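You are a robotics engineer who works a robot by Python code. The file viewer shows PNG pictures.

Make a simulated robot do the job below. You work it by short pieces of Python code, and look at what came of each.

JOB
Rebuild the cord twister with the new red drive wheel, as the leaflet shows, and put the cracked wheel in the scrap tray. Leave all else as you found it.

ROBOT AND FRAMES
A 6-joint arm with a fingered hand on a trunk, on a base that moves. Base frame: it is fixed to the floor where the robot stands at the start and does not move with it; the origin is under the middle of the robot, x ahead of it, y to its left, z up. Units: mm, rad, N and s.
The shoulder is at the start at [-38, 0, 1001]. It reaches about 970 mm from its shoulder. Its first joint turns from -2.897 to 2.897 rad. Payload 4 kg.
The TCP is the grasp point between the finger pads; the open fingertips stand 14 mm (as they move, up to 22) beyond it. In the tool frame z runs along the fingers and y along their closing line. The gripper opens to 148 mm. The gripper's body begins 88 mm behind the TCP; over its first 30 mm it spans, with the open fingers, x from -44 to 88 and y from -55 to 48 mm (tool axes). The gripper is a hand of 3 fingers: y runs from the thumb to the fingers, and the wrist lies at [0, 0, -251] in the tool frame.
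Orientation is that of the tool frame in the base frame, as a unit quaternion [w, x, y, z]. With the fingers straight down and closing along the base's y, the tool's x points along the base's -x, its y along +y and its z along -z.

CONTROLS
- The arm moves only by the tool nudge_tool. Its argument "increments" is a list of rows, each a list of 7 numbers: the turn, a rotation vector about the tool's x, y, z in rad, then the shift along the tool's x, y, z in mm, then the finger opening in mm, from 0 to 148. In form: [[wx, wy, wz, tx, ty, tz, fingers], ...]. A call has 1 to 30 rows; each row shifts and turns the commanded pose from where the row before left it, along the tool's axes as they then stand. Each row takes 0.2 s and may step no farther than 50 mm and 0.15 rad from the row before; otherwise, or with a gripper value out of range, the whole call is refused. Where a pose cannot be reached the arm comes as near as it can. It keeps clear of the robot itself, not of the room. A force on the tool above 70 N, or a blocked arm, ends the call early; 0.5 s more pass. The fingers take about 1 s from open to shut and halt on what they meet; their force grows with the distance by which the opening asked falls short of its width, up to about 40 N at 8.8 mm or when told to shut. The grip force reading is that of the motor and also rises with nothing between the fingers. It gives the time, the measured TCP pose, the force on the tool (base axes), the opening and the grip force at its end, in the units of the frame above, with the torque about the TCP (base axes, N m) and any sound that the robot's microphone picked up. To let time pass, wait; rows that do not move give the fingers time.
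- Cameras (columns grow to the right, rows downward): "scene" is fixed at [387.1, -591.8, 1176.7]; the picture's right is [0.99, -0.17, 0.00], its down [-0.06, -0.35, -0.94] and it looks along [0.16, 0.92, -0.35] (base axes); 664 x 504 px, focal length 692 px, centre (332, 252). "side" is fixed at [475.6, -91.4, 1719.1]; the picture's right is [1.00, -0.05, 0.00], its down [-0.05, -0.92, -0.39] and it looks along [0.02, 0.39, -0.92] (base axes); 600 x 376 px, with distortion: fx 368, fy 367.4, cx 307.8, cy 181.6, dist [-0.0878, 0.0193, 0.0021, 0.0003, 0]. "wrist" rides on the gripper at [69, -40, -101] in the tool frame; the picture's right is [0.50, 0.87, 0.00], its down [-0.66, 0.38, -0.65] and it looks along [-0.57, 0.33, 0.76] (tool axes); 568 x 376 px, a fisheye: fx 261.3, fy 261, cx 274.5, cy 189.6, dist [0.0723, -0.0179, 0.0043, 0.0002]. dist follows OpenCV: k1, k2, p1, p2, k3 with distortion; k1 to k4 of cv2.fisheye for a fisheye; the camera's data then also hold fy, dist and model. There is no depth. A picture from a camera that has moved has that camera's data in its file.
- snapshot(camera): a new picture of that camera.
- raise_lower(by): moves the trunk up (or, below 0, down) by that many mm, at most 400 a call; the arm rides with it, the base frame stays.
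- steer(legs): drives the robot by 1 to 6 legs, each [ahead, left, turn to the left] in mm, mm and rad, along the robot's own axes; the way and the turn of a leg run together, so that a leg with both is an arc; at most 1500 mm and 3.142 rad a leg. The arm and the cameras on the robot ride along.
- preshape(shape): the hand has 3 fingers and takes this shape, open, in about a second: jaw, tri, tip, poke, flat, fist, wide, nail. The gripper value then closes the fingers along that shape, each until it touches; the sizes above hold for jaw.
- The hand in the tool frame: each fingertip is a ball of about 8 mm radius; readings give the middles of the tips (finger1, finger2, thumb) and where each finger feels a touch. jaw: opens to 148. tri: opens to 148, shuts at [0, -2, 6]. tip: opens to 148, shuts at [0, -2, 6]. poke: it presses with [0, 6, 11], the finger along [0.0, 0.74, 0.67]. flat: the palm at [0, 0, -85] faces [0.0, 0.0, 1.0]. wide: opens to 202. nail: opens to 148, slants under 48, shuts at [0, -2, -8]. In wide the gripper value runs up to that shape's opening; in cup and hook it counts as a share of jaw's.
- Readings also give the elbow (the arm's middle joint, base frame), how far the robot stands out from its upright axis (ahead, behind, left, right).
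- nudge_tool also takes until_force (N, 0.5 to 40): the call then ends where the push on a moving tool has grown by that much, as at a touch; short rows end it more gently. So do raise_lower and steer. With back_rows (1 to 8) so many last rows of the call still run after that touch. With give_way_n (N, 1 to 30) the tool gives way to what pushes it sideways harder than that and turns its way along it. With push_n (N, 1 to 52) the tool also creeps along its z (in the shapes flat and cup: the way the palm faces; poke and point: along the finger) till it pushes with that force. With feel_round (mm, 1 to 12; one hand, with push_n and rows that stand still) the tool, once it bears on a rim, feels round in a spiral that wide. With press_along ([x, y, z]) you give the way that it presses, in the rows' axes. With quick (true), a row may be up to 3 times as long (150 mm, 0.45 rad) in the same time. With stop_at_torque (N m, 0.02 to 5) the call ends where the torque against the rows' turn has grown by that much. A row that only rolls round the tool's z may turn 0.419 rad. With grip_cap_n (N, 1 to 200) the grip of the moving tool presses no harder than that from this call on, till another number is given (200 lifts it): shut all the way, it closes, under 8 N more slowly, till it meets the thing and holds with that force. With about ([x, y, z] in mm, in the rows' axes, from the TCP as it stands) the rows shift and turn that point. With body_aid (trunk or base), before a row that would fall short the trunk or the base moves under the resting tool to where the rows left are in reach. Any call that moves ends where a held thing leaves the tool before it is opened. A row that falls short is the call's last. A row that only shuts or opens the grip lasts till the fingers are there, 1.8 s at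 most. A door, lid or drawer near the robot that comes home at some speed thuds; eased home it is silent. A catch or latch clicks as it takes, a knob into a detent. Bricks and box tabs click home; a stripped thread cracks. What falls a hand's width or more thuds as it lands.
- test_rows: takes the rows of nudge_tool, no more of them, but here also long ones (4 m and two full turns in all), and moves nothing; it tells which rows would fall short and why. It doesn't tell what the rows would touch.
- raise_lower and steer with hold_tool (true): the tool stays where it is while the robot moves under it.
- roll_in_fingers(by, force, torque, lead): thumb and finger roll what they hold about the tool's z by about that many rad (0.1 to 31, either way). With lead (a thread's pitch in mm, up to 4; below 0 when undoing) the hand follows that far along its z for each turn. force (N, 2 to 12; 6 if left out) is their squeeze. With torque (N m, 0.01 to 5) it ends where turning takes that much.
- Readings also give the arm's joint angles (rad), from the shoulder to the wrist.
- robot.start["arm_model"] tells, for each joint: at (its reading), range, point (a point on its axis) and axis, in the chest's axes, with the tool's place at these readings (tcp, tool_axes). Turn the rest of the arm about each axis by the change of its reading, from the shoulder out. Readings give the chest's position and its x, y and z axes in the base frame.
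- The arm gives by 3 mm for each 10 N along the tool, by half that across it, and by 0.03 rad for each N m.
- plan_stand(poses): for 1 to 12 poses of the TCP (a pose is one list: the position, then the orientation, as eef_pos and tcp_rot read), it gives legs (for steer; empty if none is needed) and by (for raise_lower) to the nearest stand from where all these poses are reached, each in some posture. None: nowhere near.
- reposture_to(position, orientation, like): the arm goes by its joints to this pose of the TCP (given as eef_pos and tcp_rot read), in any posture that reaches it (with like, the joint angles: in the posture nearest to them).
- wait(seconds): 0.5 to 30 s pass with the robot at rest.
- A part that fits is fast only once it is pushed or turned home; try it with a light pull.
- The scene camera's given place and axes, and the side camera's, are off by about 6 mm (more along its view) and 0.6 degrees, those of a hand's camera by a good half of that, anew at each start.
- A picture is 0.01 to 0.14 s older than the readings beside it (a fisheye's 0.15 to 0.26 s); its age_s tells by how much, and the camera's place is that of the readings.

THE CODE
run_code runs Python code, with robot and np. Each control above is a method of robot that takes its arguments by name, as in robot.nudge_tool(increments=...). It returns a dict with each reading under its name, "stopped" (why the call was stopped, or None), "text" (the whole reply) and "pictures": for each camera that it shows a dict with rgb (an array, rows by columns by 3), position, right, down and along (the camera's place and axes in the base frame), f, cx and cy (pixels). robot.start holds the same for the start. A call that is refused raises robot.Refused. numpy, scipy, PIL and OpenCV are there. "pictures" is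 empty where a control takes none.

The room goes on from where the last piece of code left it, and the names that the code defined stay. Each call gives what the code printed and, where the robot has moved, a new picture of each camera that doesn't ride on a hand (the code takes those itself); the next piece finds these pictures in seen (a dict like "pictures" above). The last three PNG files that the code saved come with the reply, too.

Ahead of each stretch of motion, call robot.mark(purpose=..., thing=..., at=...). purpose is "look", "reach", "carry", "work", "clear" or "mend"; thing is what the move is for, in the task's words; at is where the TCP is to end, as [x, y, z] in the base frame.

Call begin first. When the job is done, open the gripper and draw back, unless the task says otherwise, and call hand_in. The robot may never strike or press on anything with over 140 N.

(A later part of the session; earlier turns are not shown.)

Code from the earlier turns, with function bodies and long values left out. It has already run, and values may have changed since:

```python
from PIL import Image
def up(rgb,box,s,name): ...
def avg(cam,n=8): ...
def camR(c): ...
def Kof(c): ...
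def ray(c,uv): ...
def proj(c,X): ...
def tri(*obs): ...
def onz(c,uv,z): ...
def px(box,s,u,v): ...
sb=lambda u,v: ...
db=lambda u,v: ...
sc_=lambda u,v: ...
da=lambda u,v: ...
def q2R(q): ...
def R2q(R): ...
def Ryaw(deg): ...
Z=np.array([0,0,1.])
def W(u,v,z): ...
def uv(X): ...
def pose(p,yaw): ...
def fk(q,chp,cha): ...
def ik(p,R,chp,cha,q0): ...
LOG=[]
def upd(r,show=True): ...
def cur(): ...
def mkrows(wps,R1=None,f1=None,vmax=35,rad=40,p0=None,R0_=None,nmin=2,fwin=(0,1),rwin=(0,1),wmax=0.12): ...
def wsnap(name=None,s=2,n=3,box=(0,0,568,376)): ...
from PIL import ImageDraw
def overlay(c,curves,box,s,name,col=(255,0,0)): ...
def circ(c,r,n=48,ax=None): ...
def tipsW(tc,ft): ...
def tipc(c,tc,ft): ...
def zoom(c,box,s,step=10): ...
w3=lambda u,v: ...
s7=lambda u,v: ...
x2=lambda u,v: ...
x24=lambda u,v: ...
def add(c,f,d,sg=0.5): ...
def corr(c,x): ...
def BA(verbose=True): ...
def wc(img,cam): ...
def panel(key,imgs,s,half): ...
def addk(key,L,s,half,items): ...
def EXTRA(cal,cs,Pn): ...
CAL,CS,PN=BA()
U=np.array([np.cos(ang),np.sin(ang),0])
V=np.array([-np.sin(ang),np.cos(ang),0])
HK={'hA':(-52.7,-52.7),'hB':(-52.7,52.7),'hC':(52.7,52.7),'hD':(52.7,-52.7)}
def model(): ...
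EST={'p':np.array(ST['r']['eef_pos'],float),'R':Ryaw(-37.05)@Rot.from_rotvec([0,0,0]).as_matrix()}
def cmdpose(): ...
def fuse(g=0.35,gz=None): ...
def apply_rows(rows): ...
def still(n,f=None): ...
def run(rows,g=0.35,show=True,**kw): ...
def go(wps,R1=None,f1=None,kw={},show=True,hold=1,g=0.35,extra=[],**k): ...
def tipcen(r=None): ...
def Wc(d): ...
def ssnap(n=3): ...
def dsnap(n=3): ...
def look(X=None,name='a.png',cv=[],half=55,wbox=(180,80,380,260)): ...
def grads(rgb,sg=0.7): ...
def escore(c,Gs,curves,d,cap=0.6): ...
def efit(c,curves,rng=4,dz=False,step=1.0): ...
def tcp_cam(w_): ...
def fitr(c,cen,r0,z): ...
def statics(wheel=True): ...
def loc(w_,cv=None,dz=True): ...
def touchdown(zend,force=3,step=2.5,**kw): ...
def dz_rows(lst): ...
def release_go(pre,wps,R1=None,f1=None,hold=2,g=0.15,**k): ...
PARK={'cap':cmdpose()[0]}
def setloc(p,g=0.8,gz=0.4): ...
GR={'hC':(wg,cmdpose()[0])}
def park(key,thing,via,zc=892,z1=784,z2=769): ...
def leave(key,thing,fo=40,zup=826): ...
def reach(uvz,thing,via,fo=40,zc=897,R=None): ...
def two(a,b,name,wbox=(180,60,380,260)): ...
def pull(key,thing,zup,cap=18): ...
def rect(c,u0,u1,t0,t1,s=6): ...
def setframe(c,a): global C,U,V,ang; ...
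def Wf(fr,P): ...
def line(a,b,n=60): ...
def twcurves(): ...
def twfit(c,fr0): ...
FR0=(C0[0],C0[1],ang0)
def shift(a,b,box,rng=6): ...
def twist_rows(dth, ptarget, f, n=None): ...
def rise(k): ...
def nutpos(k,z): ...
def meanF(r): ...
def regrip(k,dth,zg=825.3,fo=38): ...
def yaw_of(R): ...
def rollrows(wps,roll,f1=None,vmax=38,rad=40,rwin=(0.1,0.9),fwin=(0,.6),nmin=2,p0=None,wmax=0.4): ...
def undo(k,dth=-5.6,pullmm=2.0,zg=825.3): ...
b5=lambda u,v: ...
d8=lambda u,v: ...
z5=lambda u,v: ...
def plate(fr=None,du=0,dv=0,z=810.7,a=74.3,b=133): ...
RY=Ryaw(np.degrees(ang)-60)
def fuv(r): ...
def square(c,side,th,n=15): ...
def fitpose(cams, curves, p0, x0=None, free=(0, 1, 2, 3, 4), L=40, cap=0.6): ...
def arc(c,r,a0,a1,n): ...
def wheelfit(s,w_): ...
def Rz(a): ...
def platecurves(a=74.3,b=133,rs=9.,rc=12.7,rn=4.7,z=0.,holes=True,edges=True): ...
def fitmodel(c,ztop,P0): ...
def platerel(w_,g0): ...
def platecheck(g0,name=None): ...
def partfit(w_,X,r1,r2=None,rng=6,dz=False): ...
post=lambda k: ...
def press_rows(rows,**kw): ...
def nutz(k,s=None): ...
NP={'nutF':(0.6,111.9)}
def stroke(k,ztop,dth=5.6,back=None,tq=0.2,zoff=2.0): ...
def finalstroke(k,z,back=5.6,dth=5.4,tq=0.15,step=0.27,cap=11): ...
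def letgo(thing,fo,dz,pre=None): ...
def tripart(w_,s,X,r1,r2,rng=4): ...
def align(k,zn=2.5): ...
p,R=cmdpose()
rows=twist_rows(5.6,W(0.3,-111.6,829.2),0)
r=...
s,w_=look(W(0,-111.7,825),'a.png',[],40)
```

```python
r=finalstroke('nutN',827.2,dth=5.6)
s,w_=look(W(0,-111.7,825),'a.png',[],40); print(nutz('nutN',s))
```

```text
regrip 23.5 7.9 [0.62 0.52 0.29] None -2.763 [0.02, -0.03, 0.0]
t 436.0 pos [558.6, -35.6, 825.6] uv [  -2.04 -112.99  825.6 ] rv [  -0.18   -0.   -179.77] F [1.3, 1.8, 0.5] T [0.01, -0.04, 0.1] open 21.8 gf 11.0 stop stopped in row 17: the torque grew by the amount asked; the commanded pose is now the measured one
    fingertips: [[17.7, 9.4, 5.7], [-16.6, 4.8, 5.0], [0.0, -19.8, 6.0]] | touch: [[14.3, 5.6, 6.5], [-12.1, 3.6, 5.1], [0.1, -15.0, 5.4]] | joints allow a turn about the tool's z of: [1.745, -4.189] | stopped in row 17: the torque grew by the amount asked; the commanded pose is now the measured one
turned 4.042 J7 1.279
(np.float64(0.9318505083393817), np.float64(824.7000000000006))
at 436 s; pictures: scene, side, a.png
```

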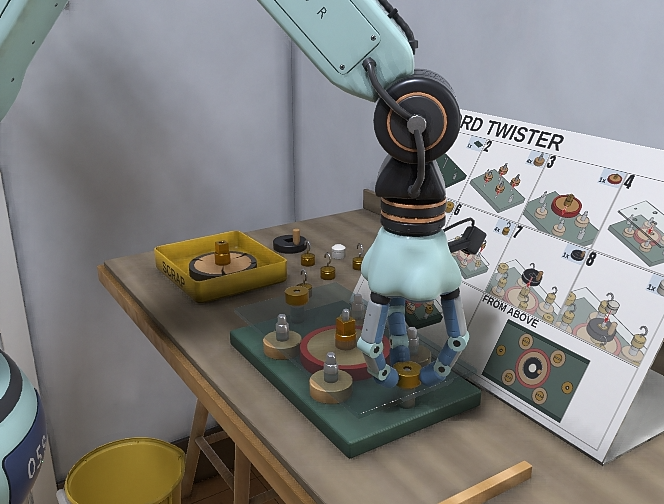

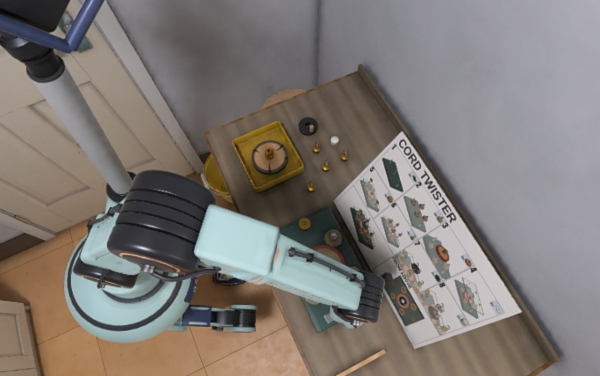

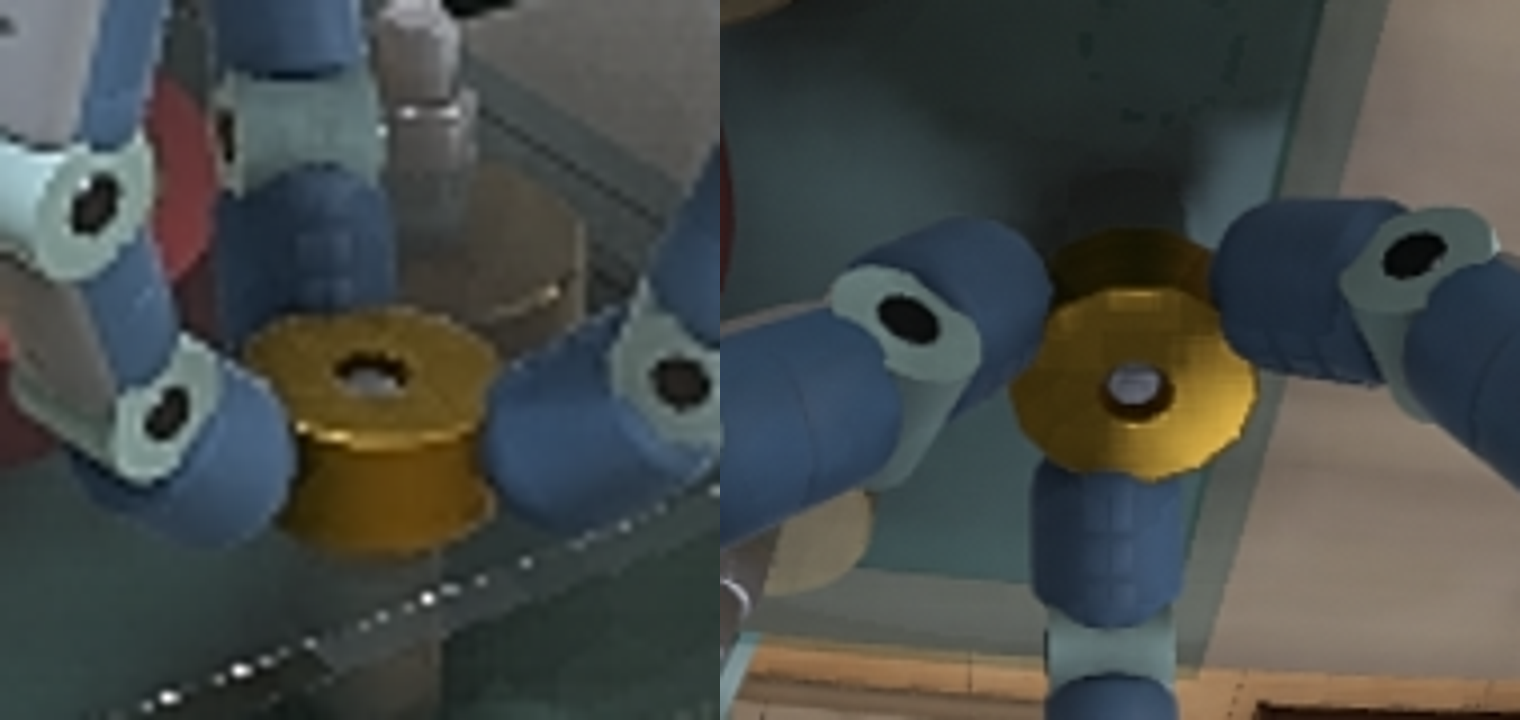

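```python
EST['p']=W(0.0,-111.8,826.0); EST['R']=Ryaw(-179.7)
letgo('brass nut',42,24)
print(uv(PARK['hA']))
robot.mark(purpose='reach',thing='hook',at=W(67,208,778).tolist())
r=go([W(0,-105,884),W(67,208,884),W(67,208,802)],RY,40,vmax=36,rad=[30,50],g=0,hold=3,rwin=(0.03,0.85),wmax=0.148)
print(r['joint angles'])
w_=Wc(wsnap()); rel,cv=partfit(w_,W(67,208,775.5),11.3,None,dz=False)
s,w_=look(W(67,208,790),'a.png',cv); print(nutz('nutN',s),twfit(s,FR0))
zoom(GR['hA'][0],(180,80,380,260),4).save('b.png')
```

```text
t 438.0 pos [560.1, -34.7, 848.4] uv [  -0.31 -112.74  848.4 ] rv [  0.18   0.18 180.  ] F [0.5, 0.1, -0.5] T [0.0, 0.01, -0.02] open 41.2 gf 0.1 stop None
    fingertips: [[25.0, 14.5, 6.7], [-25.1, 14.2, 5.9], [0.0, -29.1, 6.2]] | joints allow a turn about the tool's z of: [1.745, -4.189]
    read-cmd [ 0.08 -0.98 -1.6 ] rows 4
[ 64.82 208.19 775.8 ]
t 443.3 pos [498.1, 285.9, 800.9] uv [ 66.33 206.93 800.9 ] rv [ -0.12  -0.12 -37.56] F [0.1, 0.7, -0.8] T [-0.02, -0.01, -0.05] open 40.5 gf 0.1 stop None
    mean force: [-0.22, -0.17, -0.02] | fingertips: [[25.0, 14.5, 6.7], [-25.1, 14.9, 5.2], [0.4, -27.7, 6.3]] | joints allow a turn about the tool's z of: [3.316, -2.618]
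    read-cmd [-0.21 -1.25 -1.1 ] rows 26
[-0.494, 0.354, 0.0, 1.969, -0.159, 0.653, -0.302]
part [ 67.94 212.   775.5 ] score 0.9 rel uv [  1.99   3.68 -25.22] tool [ 2.27  3.58 25.21] tcpcam [ 65.95 208.32 800.72] cmd [ 67. 208. 802.]
(np.float64(0.9658133454194937), np.float64(824.5000000000006)) (array([ 0.15, -0.01, -0.57]), np.float64(0.8582196538743244))
at 443 s; pictures: scene, side, a.png, b.png
```

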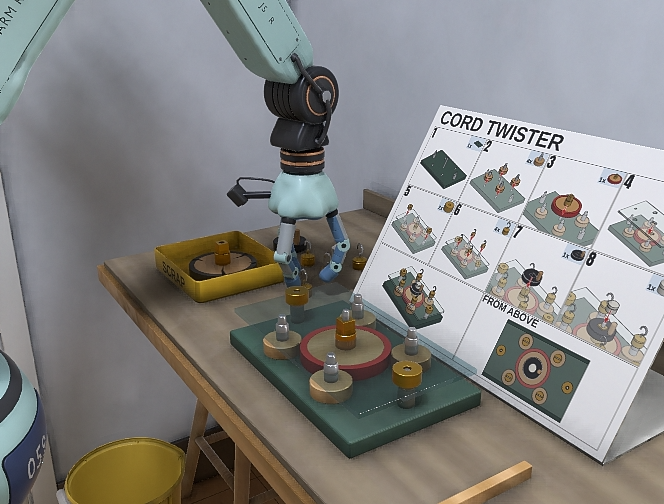

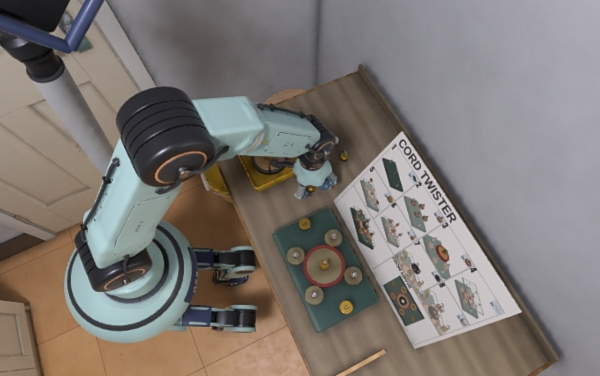

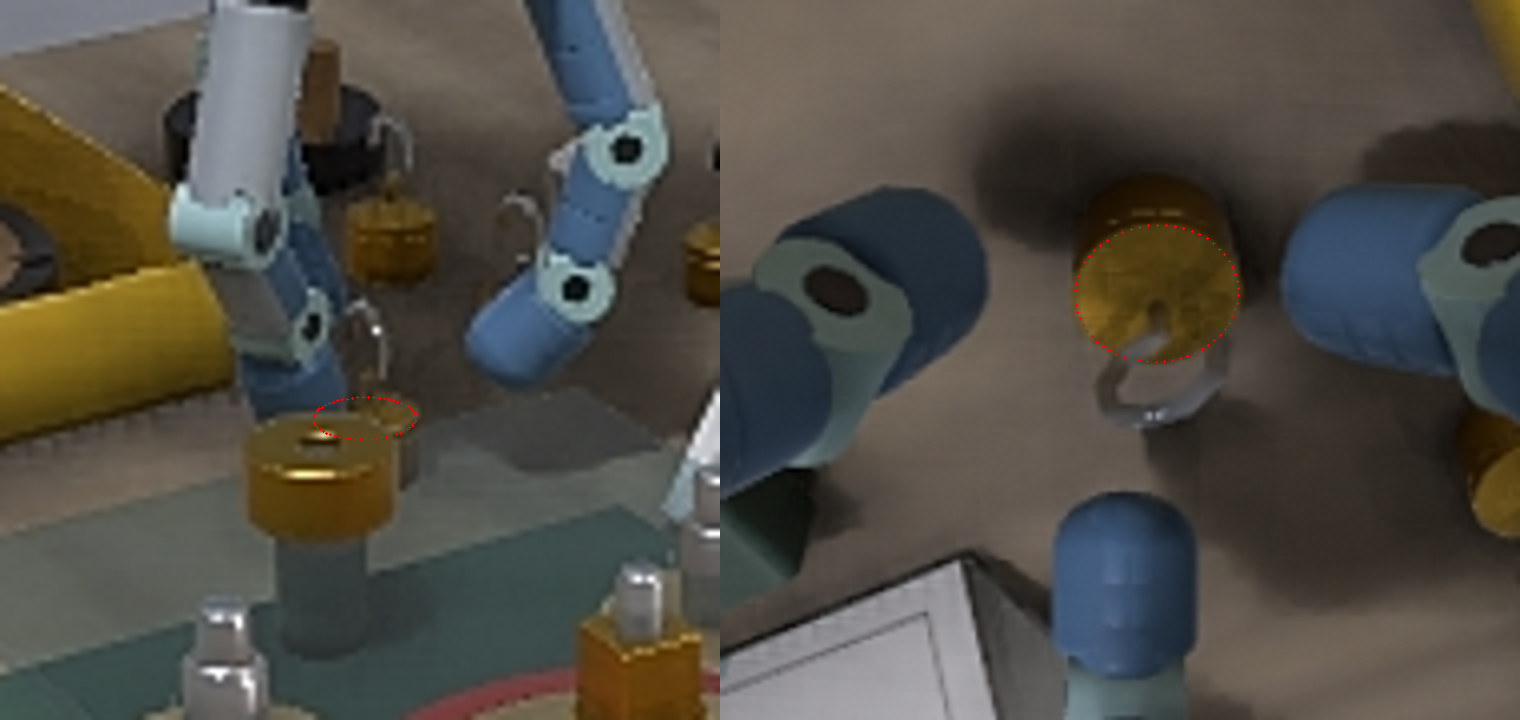

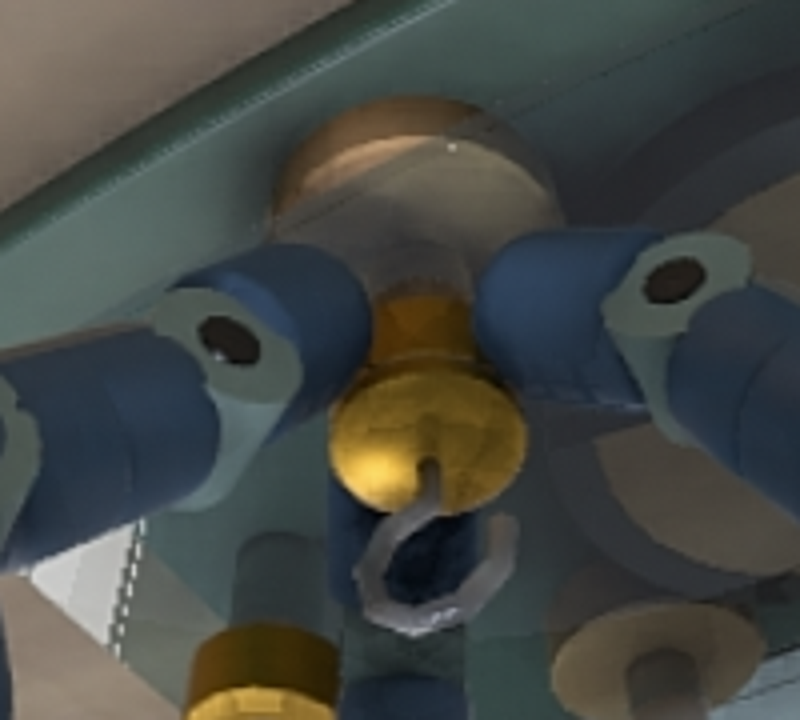

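```python
for l in LOG:
    if 60<l['t']<130 and l['gripper_force']>5: print(l['t'],uv(l['eef_pos']),l['wrist_force'],l['opening'],l['gripper_force'],l['stopped'],[x for x in l['text'].split('\n') if 'heard' in x])
EST['p']=W(66.3,207.8,801.0)
def grab(tgt,fo=40,fm=28,cap=18):
    p,R=cmdpose(); mid=np.array([tgt[0],tgt[1],p[2]-8])
    return go([mid,tgt],None,fo,vmax=10,rad=5,g=0,hold=1,extra=still(1,fm)+still(4,0),kw=dict(grip_cap_n=cap))
r=grab(W(68.0,211.4,777.2))
w_=Wc(wsnap()); rel,cv=partfit(w_,W(68,212,775.5),11.3,None,dz=True,rng=2); print(tipcen())
two(GR['hA'][0],w_,'a.png',(215,110,355,250))
```

```text
66.1 [-57.18  51.79 833.7 ] [0.4, -0.2, 0.0] 20.0 12.7 None []
67.8 [-56.22  51.5  856.4 ] [-0.6, -0.4, -0.1] 18.8 12.4 None ['heard: pop']
70.4 [128.94 249.02 782.4 ] [0.3, -0.9, 0.0] 18.1 12.6 None []
72.0 [130.35 247.99 777.3 ] [0.0, -0.5, 1.6] 17.9 16.3 stopped in row 6: the force on the tool changed by as much as was asked; the commanded pose now lies on the row's line, as far along as the tool got []
79.9 [-55.2  -56.36 829.7 ] [0.5, -0.2, 0.7] 18.1 16.3 None []
81.5 [-55.14 -53.89 851.8 ] [0.6, 0.1, 0.3] 18.5 17.5 None ['heard: pop']
84.1 [ 63.74 208.78 782.2 ] [0.3, -0.4, -0.6] 18.2 18.1 None []
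85.7 [ 62.81 209.92 775.8 ] [0.2, 1.1, 0.5] 18.3 17.5 stopped in row 5: the force on the tool changed by as much as was asked; the commanded pose now lies on the row's line, as far along as the tool got []
92.5 [ -4.63 111.53 824.3 ] [-1.5, 0.2, 0.0] 27.3 17.8 None []
93.9 [ -3.89 111.99 826.5 ] [-1.4, -0.4, -0.3] 26.8 18.3 stopped in row 4: the force on the tool changed by as much as was asked; the commanded pose now lies on the row's line, as far along as the tool got []
95.7 [ -3.44 110.49 844.9 ] [-0.5, 0.9, 0.0] 15.3 24.0 stopped in row 7: the held thing left the tool; the commanded pose is now the measured one []
t 446.0 pos [497.5, 290.7, 777.4] uv [ 67.63 211.59 777.4 ] rv [  0.     0.12 -37.3 ] F [-0.3, 0.3, -0.2] T [-0.01, -0.01, 0.01] open 18.3 gf 12.5 stop None
    mean force: [0.01, -0.29, 0.46] | fingertips: [[14.9, 9.6, 5.4], [-14.9, 9.5, 5.1], [0.2, -15.3, 6.4]] | touch: [[10.2, 8.1, 5.3], [-10.3, 6.6, 4.5], [0.3, -9.8, 4.6]] | joints allow a turn about the tool's z of: [3.316, -2.618]
    read-cmd [-0.42  0.03  0.2 ] rows 10
part [ 69.26 210.99 776.64] score 0.94 rel uv [0.42 0.97 0.24] tool [ 0.63  0.84 -0.24] tcpcam [ 68.84 210.02 776.4 ] cmd [ 68.  211.4 777.2]
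(array([ 0.03,  1.59, 16.89]), array([ 68.98, 212.42, 771.77]))
at 446 s; pictures: scene, side, a.png
```

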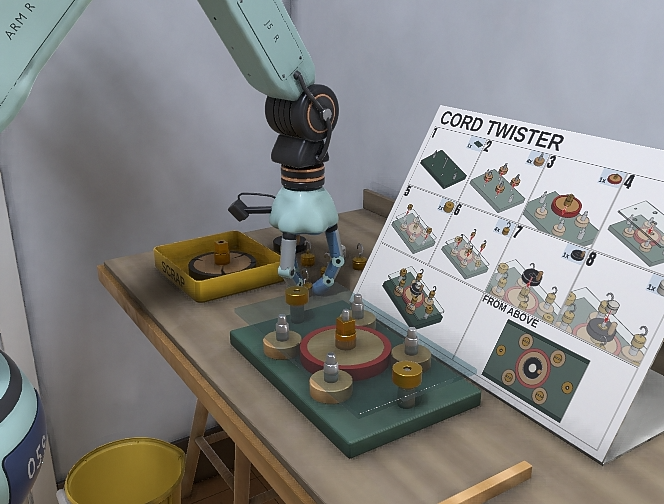

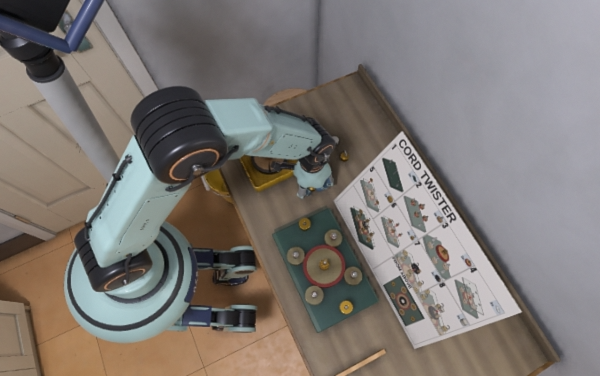

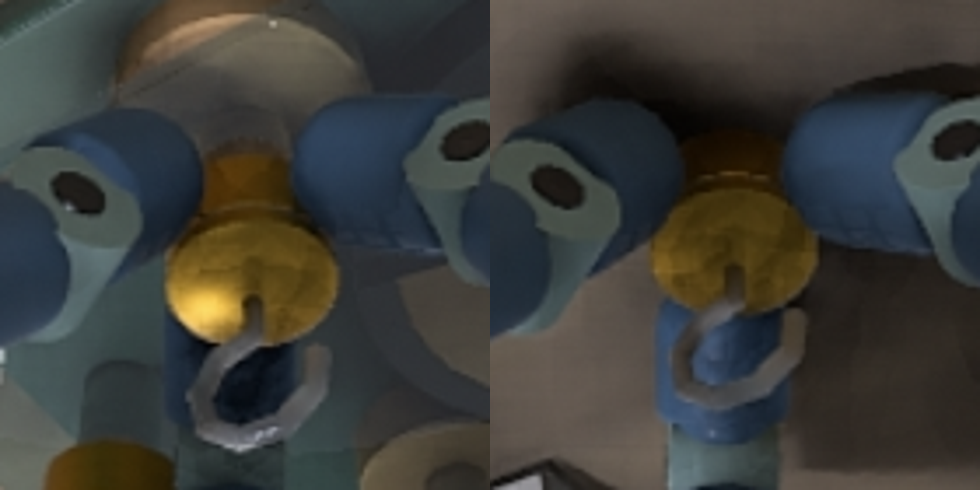

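```python
def halign(k,zn=1.5,r1=11.3,hh=13,name='a.png',ctr=None,ztop=829,rp=4.5):
    ctr=HK[k] if ctr is None else ctr
    s=ssnap(); w_=Wc(wsnap()); pl=loc(w_); dl=tcp_cam(w_)[0]-pl
    w2=dict(w_); w2['position']=w_['position']-dl
    X=pl-zn*Z
    d,sc=efit(w2,[circ(X,r1,60)],rng=2,dz=False); o,dr=ray(w2,proj(w2,X+d)[0]); dr=dr/abs(dr[2])
    Gs=grads(s['rgb']); best=[]
    for t in np.arange(-4,4.01,0.1):
        Y=X+d+dr*t; best.append((escore(s,Gs,[circ(Y,r1,60),circ(Y-hh*Z,r1,60)],np.zeros(3)),t))
    sc2,t=max(best); Y=X+d+dr*t
    print('part(wrist,z fixed)',uv(X+d),round(sc,2),'with scene',uv(Y),round(sc2,2),'err',uv(Y)[:2]-np.array(ctr))
    cv=[circ(Y,r1,60),circ(Y-hh*Z,r1,60),(circ(W(*ctr,ztop),rp,20),(0,255,0)),(circ(W(*ctr,819),7.5,30),(0,255,0)),(circ(W(*ctr,798),22,60),(0,255,0))]
    a=overlay(w2,cv,(235,85,335,215),6.4,None); m=proj(s,W(*ctr,ztop))[0].astype(int)
    b=overlay(s,cv,(m[0]-28,m[1]-35,m[0]+28,m[1]+25),14,None)
    im=Image.new('RGB',(a.width+b.width,840)); im.paste(a,(0,0)); im.paste(b,(a.width,0)); im.save(name)
    return s,w_,pl,Y
robot.mark(purpose='carry',thing='hook',at=W(*HK['hA'],834).tolist())
r=go([W(68,211,882),W(*HK['hA'],882),W(-52.9,-53.4,848)],RY,0,vmax=36,rad=[55,30],g=0,hold=4)
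s,w_,pl,Y=halign('hA')
```

```text
t 449.5 pos [489.6, -3.5, 848.9] uv [-53.29 -56.73 848.9 ] rv [  0.     0.12 -37.3 ] F [-0.2, -0.4, 0.0] T [-0.02, -0.01, 0.02] open 18.4 gf 12.1 stop None
    mean force: [-0.13, -0.4, -0.57] | fingertips: [[14.8, 9.0, 6.1], [-14.9, 9.5, 5.1], [-0.4, -15.4, 5.4]] | touch: [[10.4, 6.7, 4.5], [-10.2, 7.2, 4.6], [0.2, -10.6, 5.5]] | joints allow a turn about the tool's z of: [4.189, -1.745]
    read-cmd [ 0.93 -3.22  0.9 ] rows 17
   loc [-51.34 -56.82 847.05] score 0.7 read [-53.29 -56.73 848.9 ] cam [-52.67 -57.74 847.25] cmd [-52.9 -53.4 848. ]
part(wrist,z fixed) [-48.34 -56.42 845.55] 0.96 with scene [-49.68 -55.76 847.35] 0.79 err [ 3.02 -3.06]
at 450 s; pictures: scene, side, a.png
```

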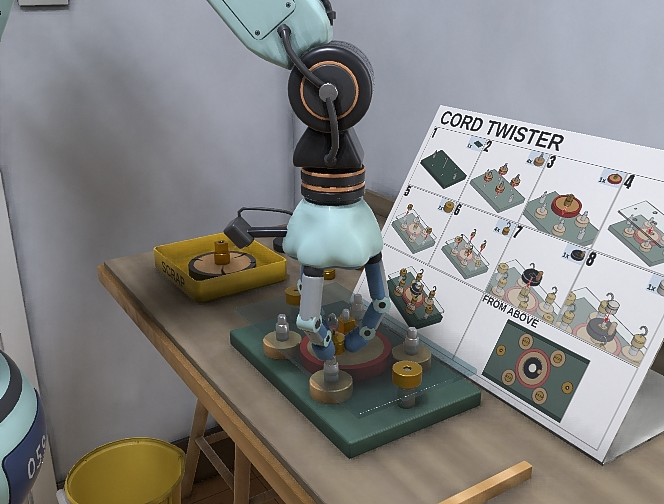

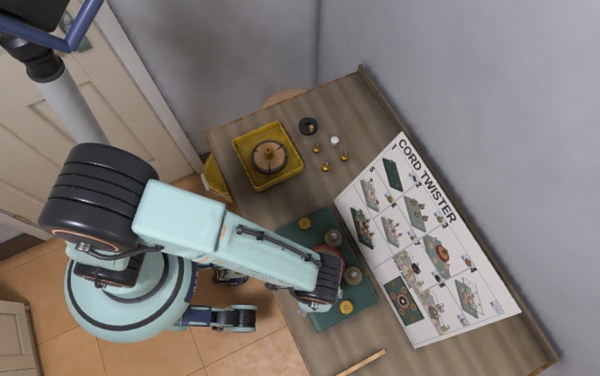

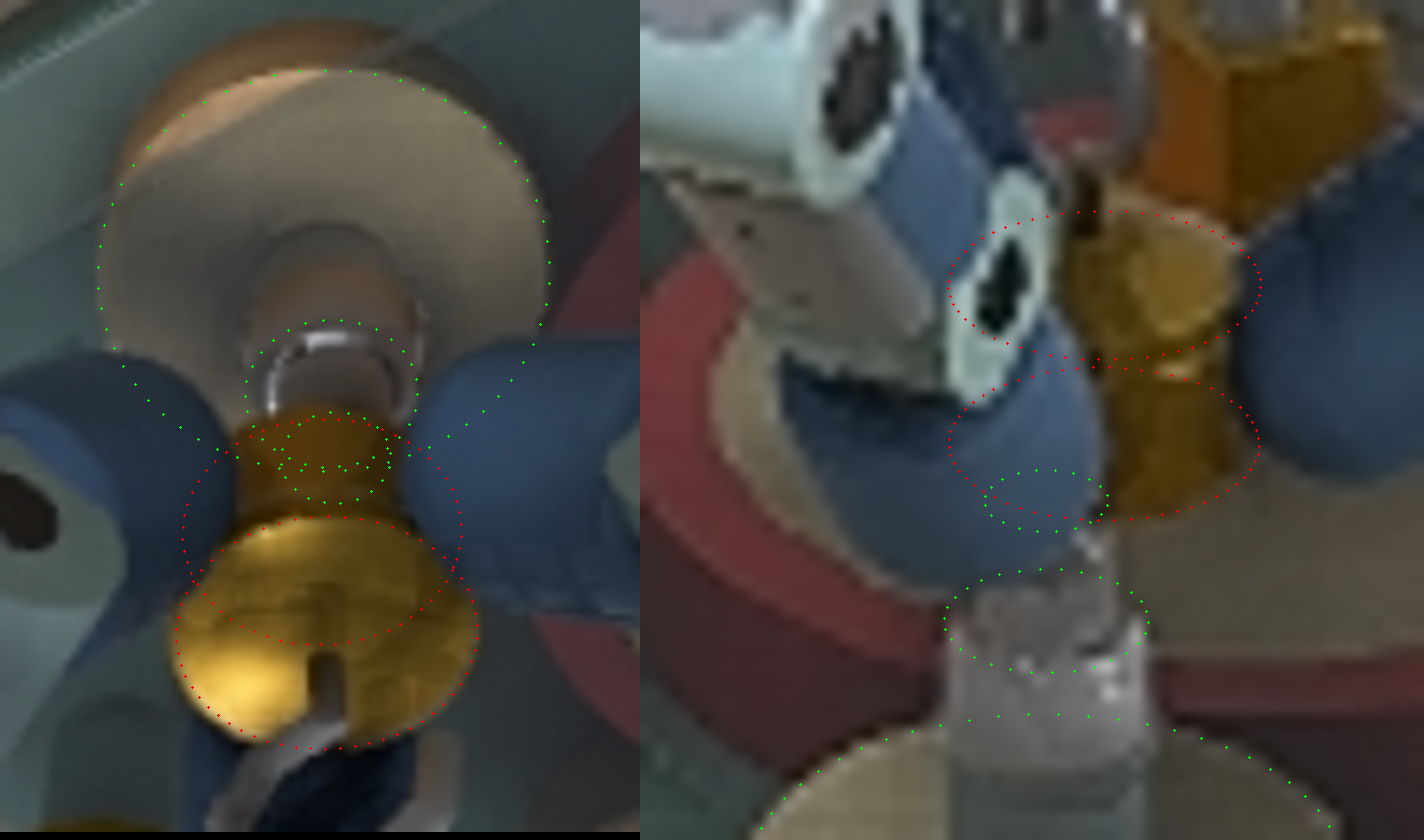

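```python
p,R=cmdpose()
r=go([p-1.3*U+1.5*V-4*Z],None,0,vmax=3,g=0,hold=3)
s,w_,pl,Y=halign('hA',zn=-1)
```

```text
t 450.6 pos [488.6, -1.0, 844.6] uv [-53.25 -54.04 844.6 ] rv [  0.     0.12 -37.3 ] F [-0.8, -0.3, 0.2] T [0.03, -0.01, -0.02] open 18.4 gf 12.4 stop None
    mean force: [0.37, -0.08, -0.63] | fingertips: [[14.8, 9.0, 6.1], [-14.9, 9.5, 5.1], [-0.4, -15.4, 5.4]] | touch: [[9.9, 7.7, 4.6], [-9.5, 6.8, 5.1], [-0.1, -10.3, 5.4]] | joints allow a turn about the tool's z of: [4.189, -1.745]
    read-cmd [ 1.7 -1.6  0.6] rows 5
   loc [-53.06 -53.66 843.79] score 0.69 read [-53.25 -54.04 844.6 ] cam [-53.5  -55.17 843.46] cmd [-54.2 -51.9 844. ]
part(wrist,z fixed) [-51.67 -52.51 844.79] 0.96 with scene [-51.08 -52.81 843.99] 0.79 err [ 1.62 -0.11]
at 451 s; pictures: scene, side, a.png
```

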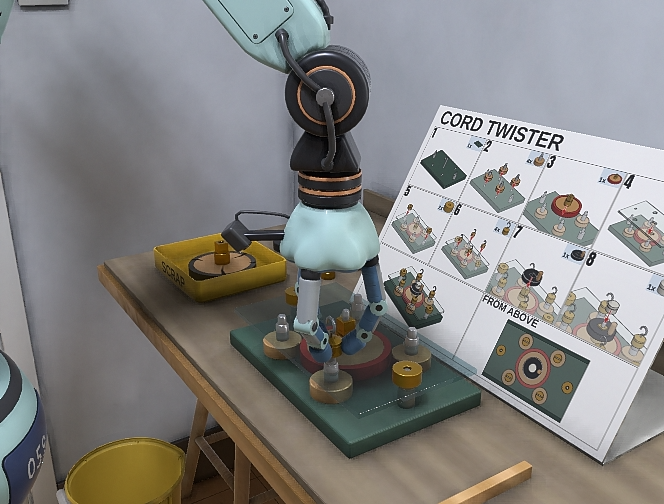

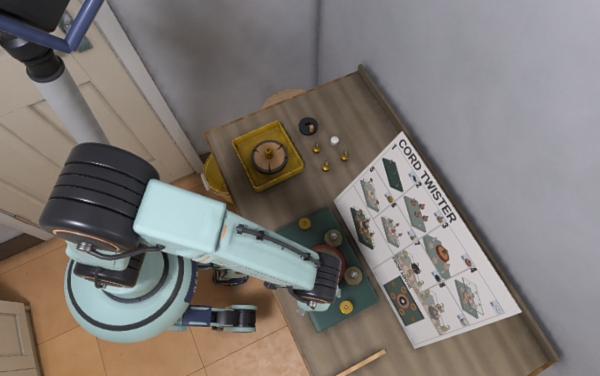

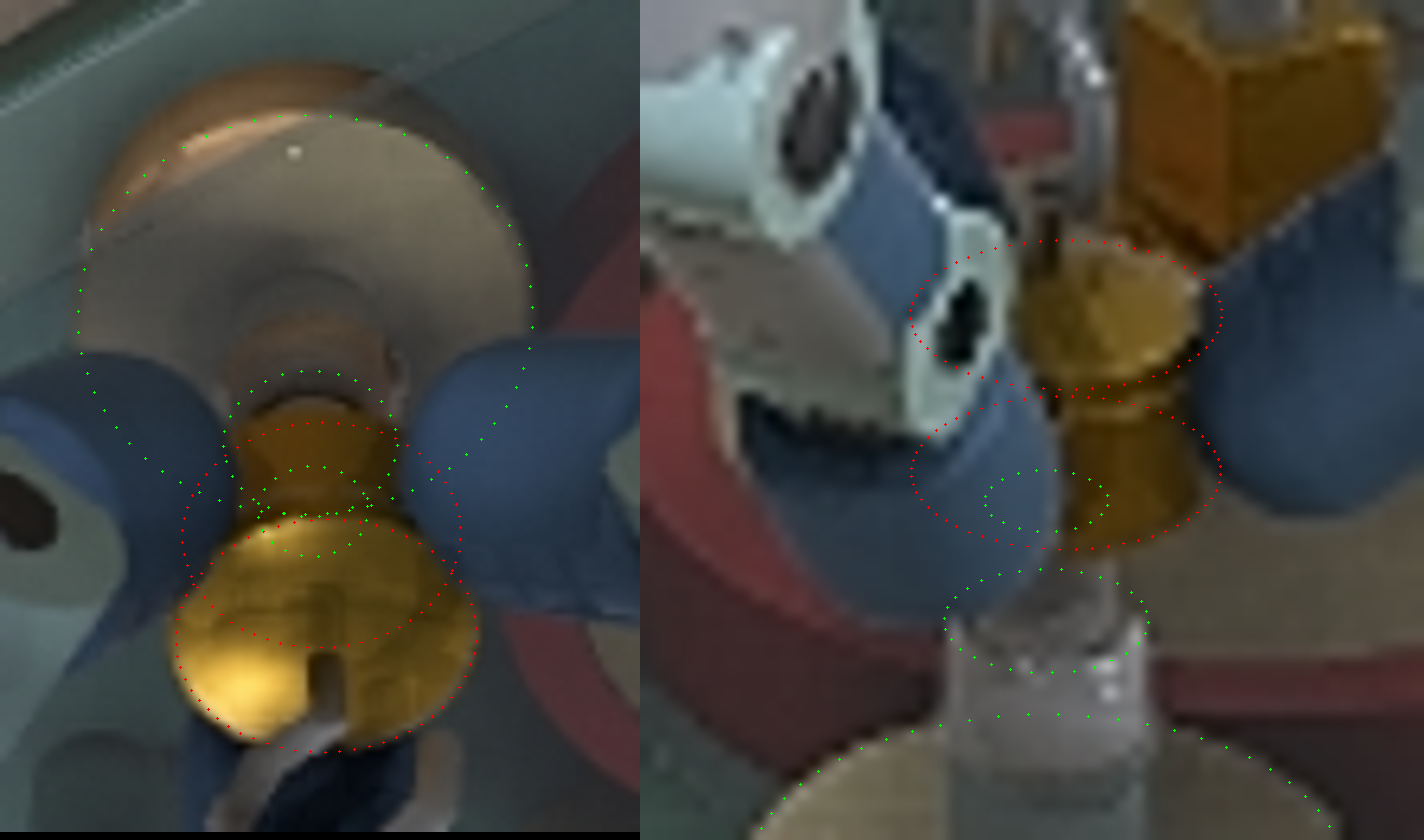

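```python
robot.mark(purpose='work',thing='hook',at=W(*HK['hA'],832).tolist())
p,R=cmdpose()
rows=[[0,0,0,*map(float,R.T@(-0.1*U-0.2*V-2*Z)),0.] for i in range(2)]+[[0,0,0,*map(float,R.T@(-1.6*Z)),0.] for i in range(7)]
r=press_rows(rows,until_force=5)
s,w_,pl,Y=halign('hA',zn=-1)
```

```text
t 453.1 pos [486.9, -1.6, 833.0] uv [-55.05 -53.93 833.  ] rv [  0.     0.12 -37.3 ] F [0.5, -1.4, 0.6] T [-0.06, -0.03, -0.01] open 18.4 gf 18.2 stop stopped in row 9: the force on the tool changed by as much as was asked; the commanded pose now lies on the row's line, as far along as the tool got
    fingertips: [[13.5, 8.1, 4.7], [-14.5, 7.7, 4.5], [-0.4, -15.4, 5.4]] | touch: [[11.1, 6.0, 4.7], [-9.9, 7.2, 5.6], [-0.5, -10.4, 4.8]] | joints allow a turn about the tool's z of: [4.189, -1.745] | heard: snap | stopped in row 9: the force on the tool changed by as much as was asked; the commanded pose now lies on the row's line, as far along as the tool got
   loc [-53.08 -53.27 832.09] score 0.67 read [-55.05 -53.93 833.  ] cam [-53.44 -53.14 832.48] cmd [-54.4 -52.3 828.8]
part(wrist,z fixed) [-51.67 -52.69 833.09] 0.96 with scene [-51.74 -52.65 833.19] 0.73 err [0.96 0.05]
at 453 s; pictures: scene, side, a.png
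```

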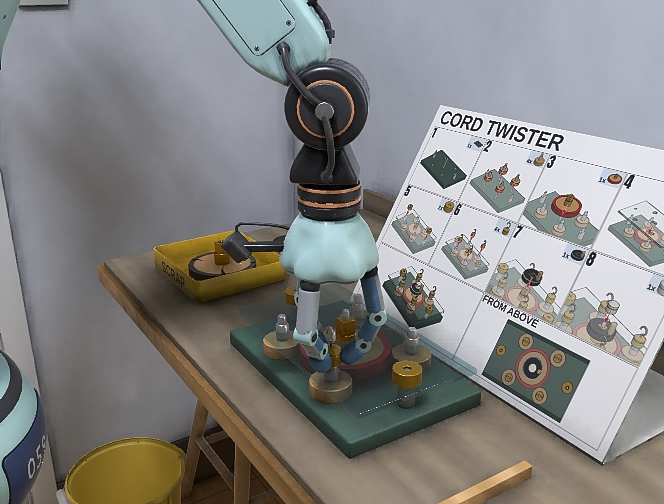

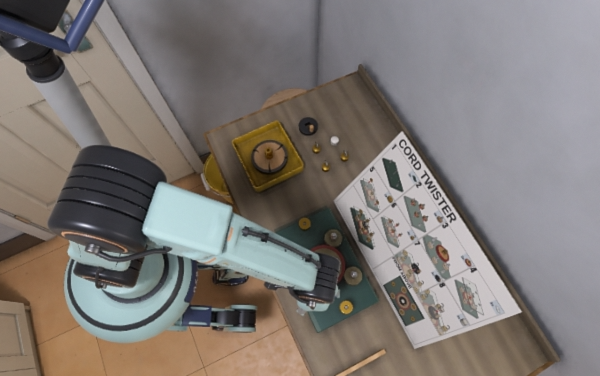

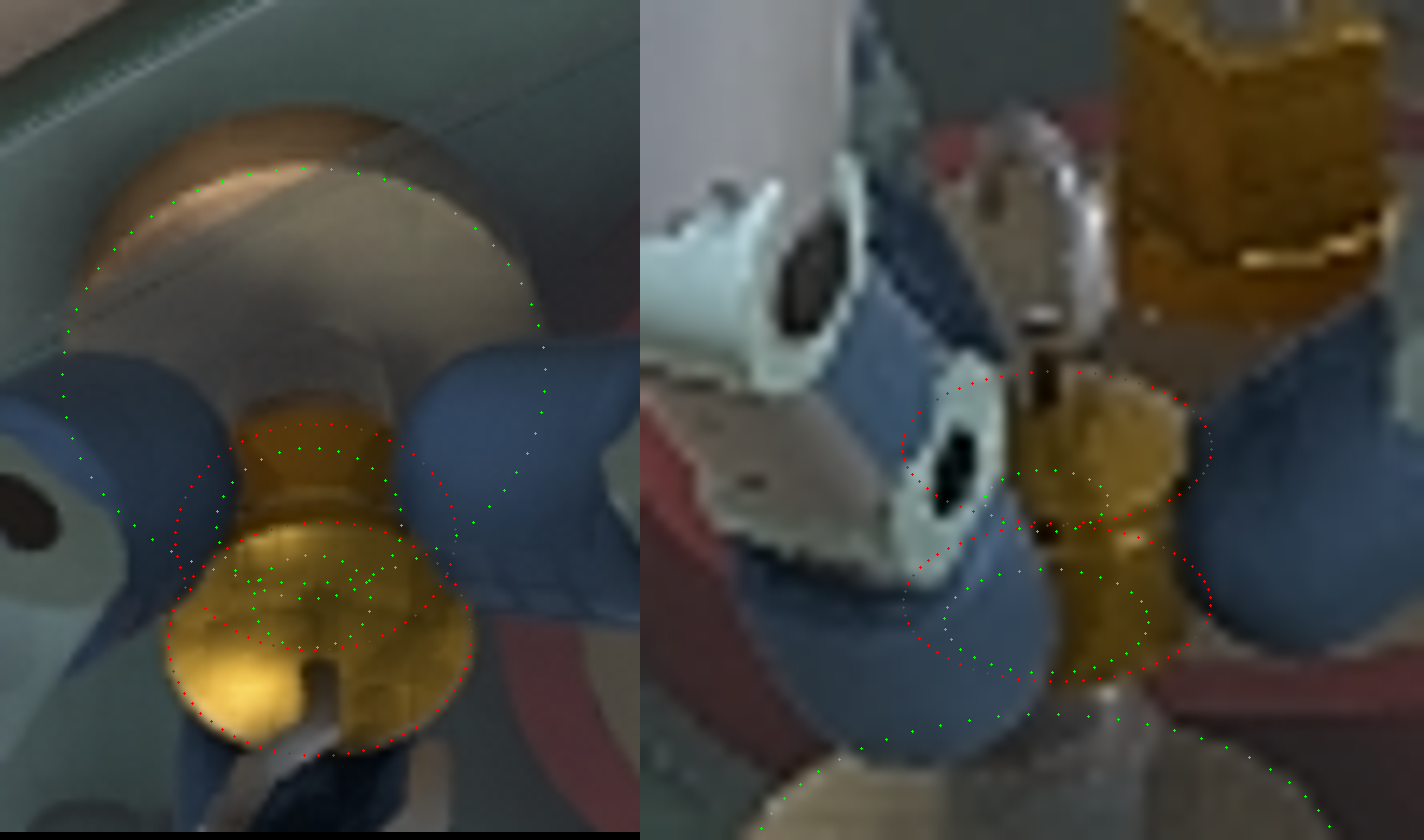

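```python
def cmp0(X,s,name='b.png',hw=24,up_=32,dn=26):
    m=proj(s,X)[0].astype(int); box=(m[0]-hw,m[1]-up_,m[0]+hw,m[1]+dn)
    A=zoom(CS['S'],box,14); B=zoom(s,box,14); im=Image.new('RGB',(A.width*2,A.height)); im.paste(A,(0,0)); im.paste(B,(A.width,0))
    d=ImageDraw.Draw(im)
    for y in range(0,A.height,70): d.line((A.width-25,y,A.width+25,y),fill=(255,255,0))
    im.save(name)
cmp0(W(*HK['hA'],829),s)
```

```text
at 453 s; pictures: b.png
```

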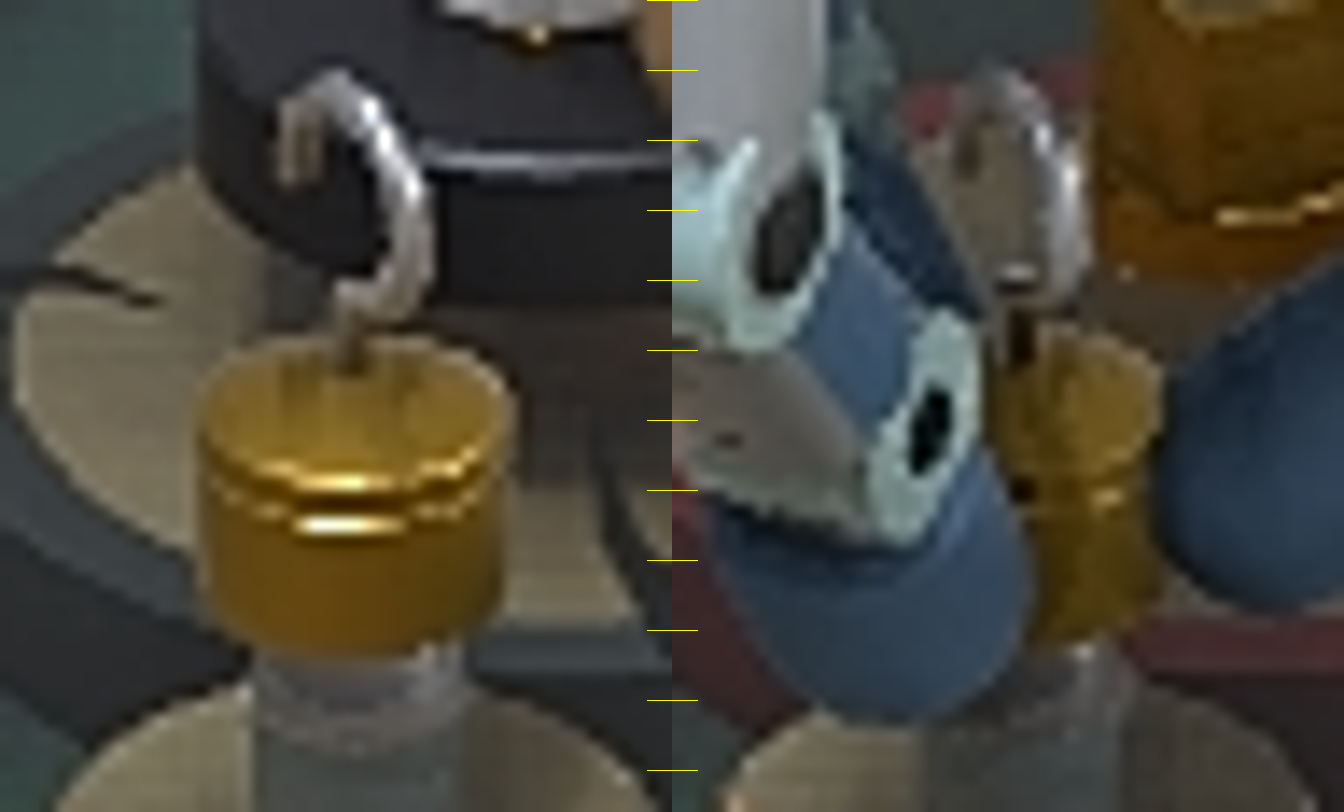

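```python
def heard(r): return [l for l in r['text'].split('\n') if 'heard' in l]
EST['p']=W(-53.6,-52.8,832.3)
r=press_rows(dz_rows([(-1.0,0)]*7),until_force=12)
s=ssnap(); w_=Wc(wsnap()); pl=loc(w_); cmp0(W(*HK['hA'],829),s)
```

```text
t 455.2 pos [487.0, -1.6, 832.5] uv [-54.95 -53.97 832.5 ] rv [  0.     0.12 -37.3 ] F [-0.6, 0.5, 3.7] T [0.01, -0.01, -0.02] open 18.9 gf 17.8 stop stopped in row 7: the force on the tool changed by as much as was asked; the commanded pose now lies on the row's line, as far along as the tool got
    fingertips: [[13.5, 8.1, 4.7], [-14.1, 9.0, 4.9], [-0.4, -15.4, 5.4]] | touch: [[10.3, 6.5, 5.4], [-10.2, 6.9, 5.0], [-0.4, -10.7, 5.8]] | joints allow a turn about the tool's z of: [4.189, -1.745] | stopped in row 7: the force on the tool changed by as much as was asked; the commanded pose now lies on the row's line, as far along as the tool got
   loc [-53.16 -53.34 831.6 ] score 0.68 read [-54.95 -53.97 832.5 ] cam [-53.34 -53.18 831.98] cmd [-53.6 -52.8 825.3]
at 455 s; pictures: scene, side, b.png
```

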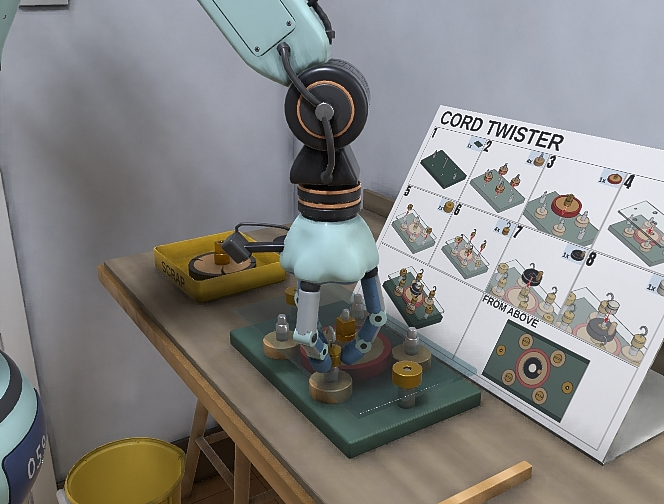

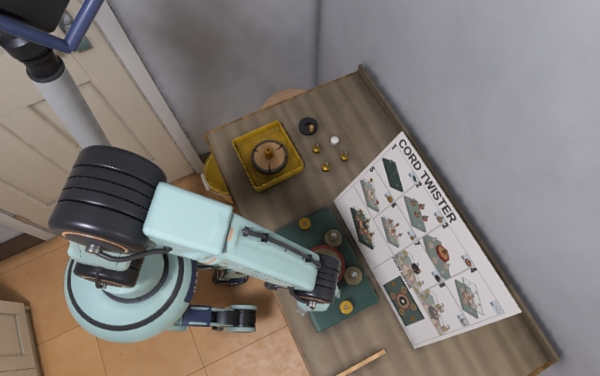

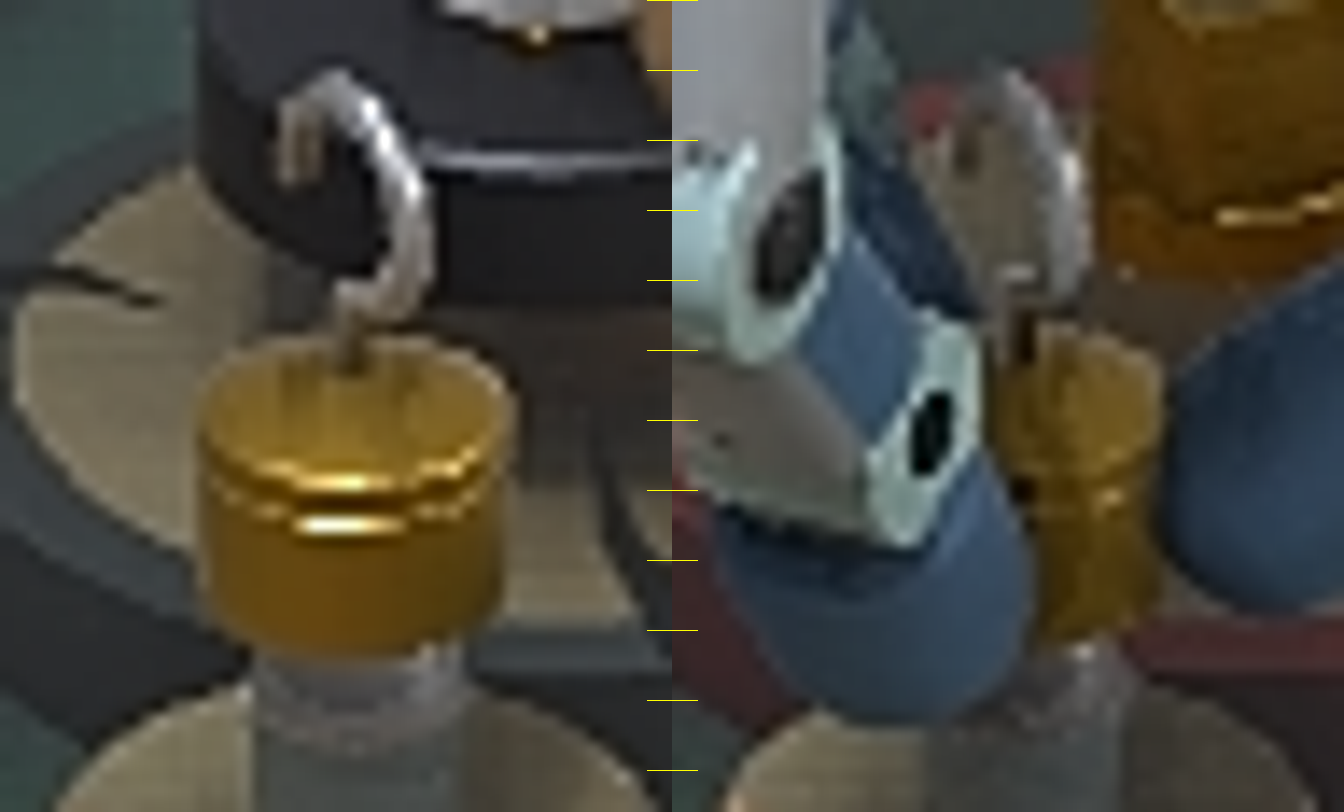

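```python
EST['p']=W(-53.5,-52.9,830.6)
r=run(dz_rows([(0.8,0)]*3)+still(3,0),g=0)
print(meanF(r),heard(r))
s=ssnap(); cmp0(W(*HK['hA'],829),s)
```

```text
t 456.4 pos [486.5, -1.6, 833.5] uv [-55.42 -53.78 833.5 ] rv [  0.     0.12 -37.3 ] F [0.4, 0.5, -0.8] T [0.03, 0.0, -0.01] open 18.8 gf 13.0 stop None
    mean force: [0.39, 0.17, -0.64] | fingertips: [[14.8, 7.9, 4.8], [-15.0, 8.9, 4.7], [-0.4, -15.4, 5.4]] | touch: [[10.3, 6.9, 5.0], [-9.7, 7.5, 5.2], [0.1, -9.7, 5.2]] | joints allow a turn about the tool's z of: [4.189, -1.745]
    read-cmd [-1.43 -1.55  0.5 ] rows 6
[ 0.39  0.17 -0.64] []
at 456 s; pictures: scene, side, b.png
```

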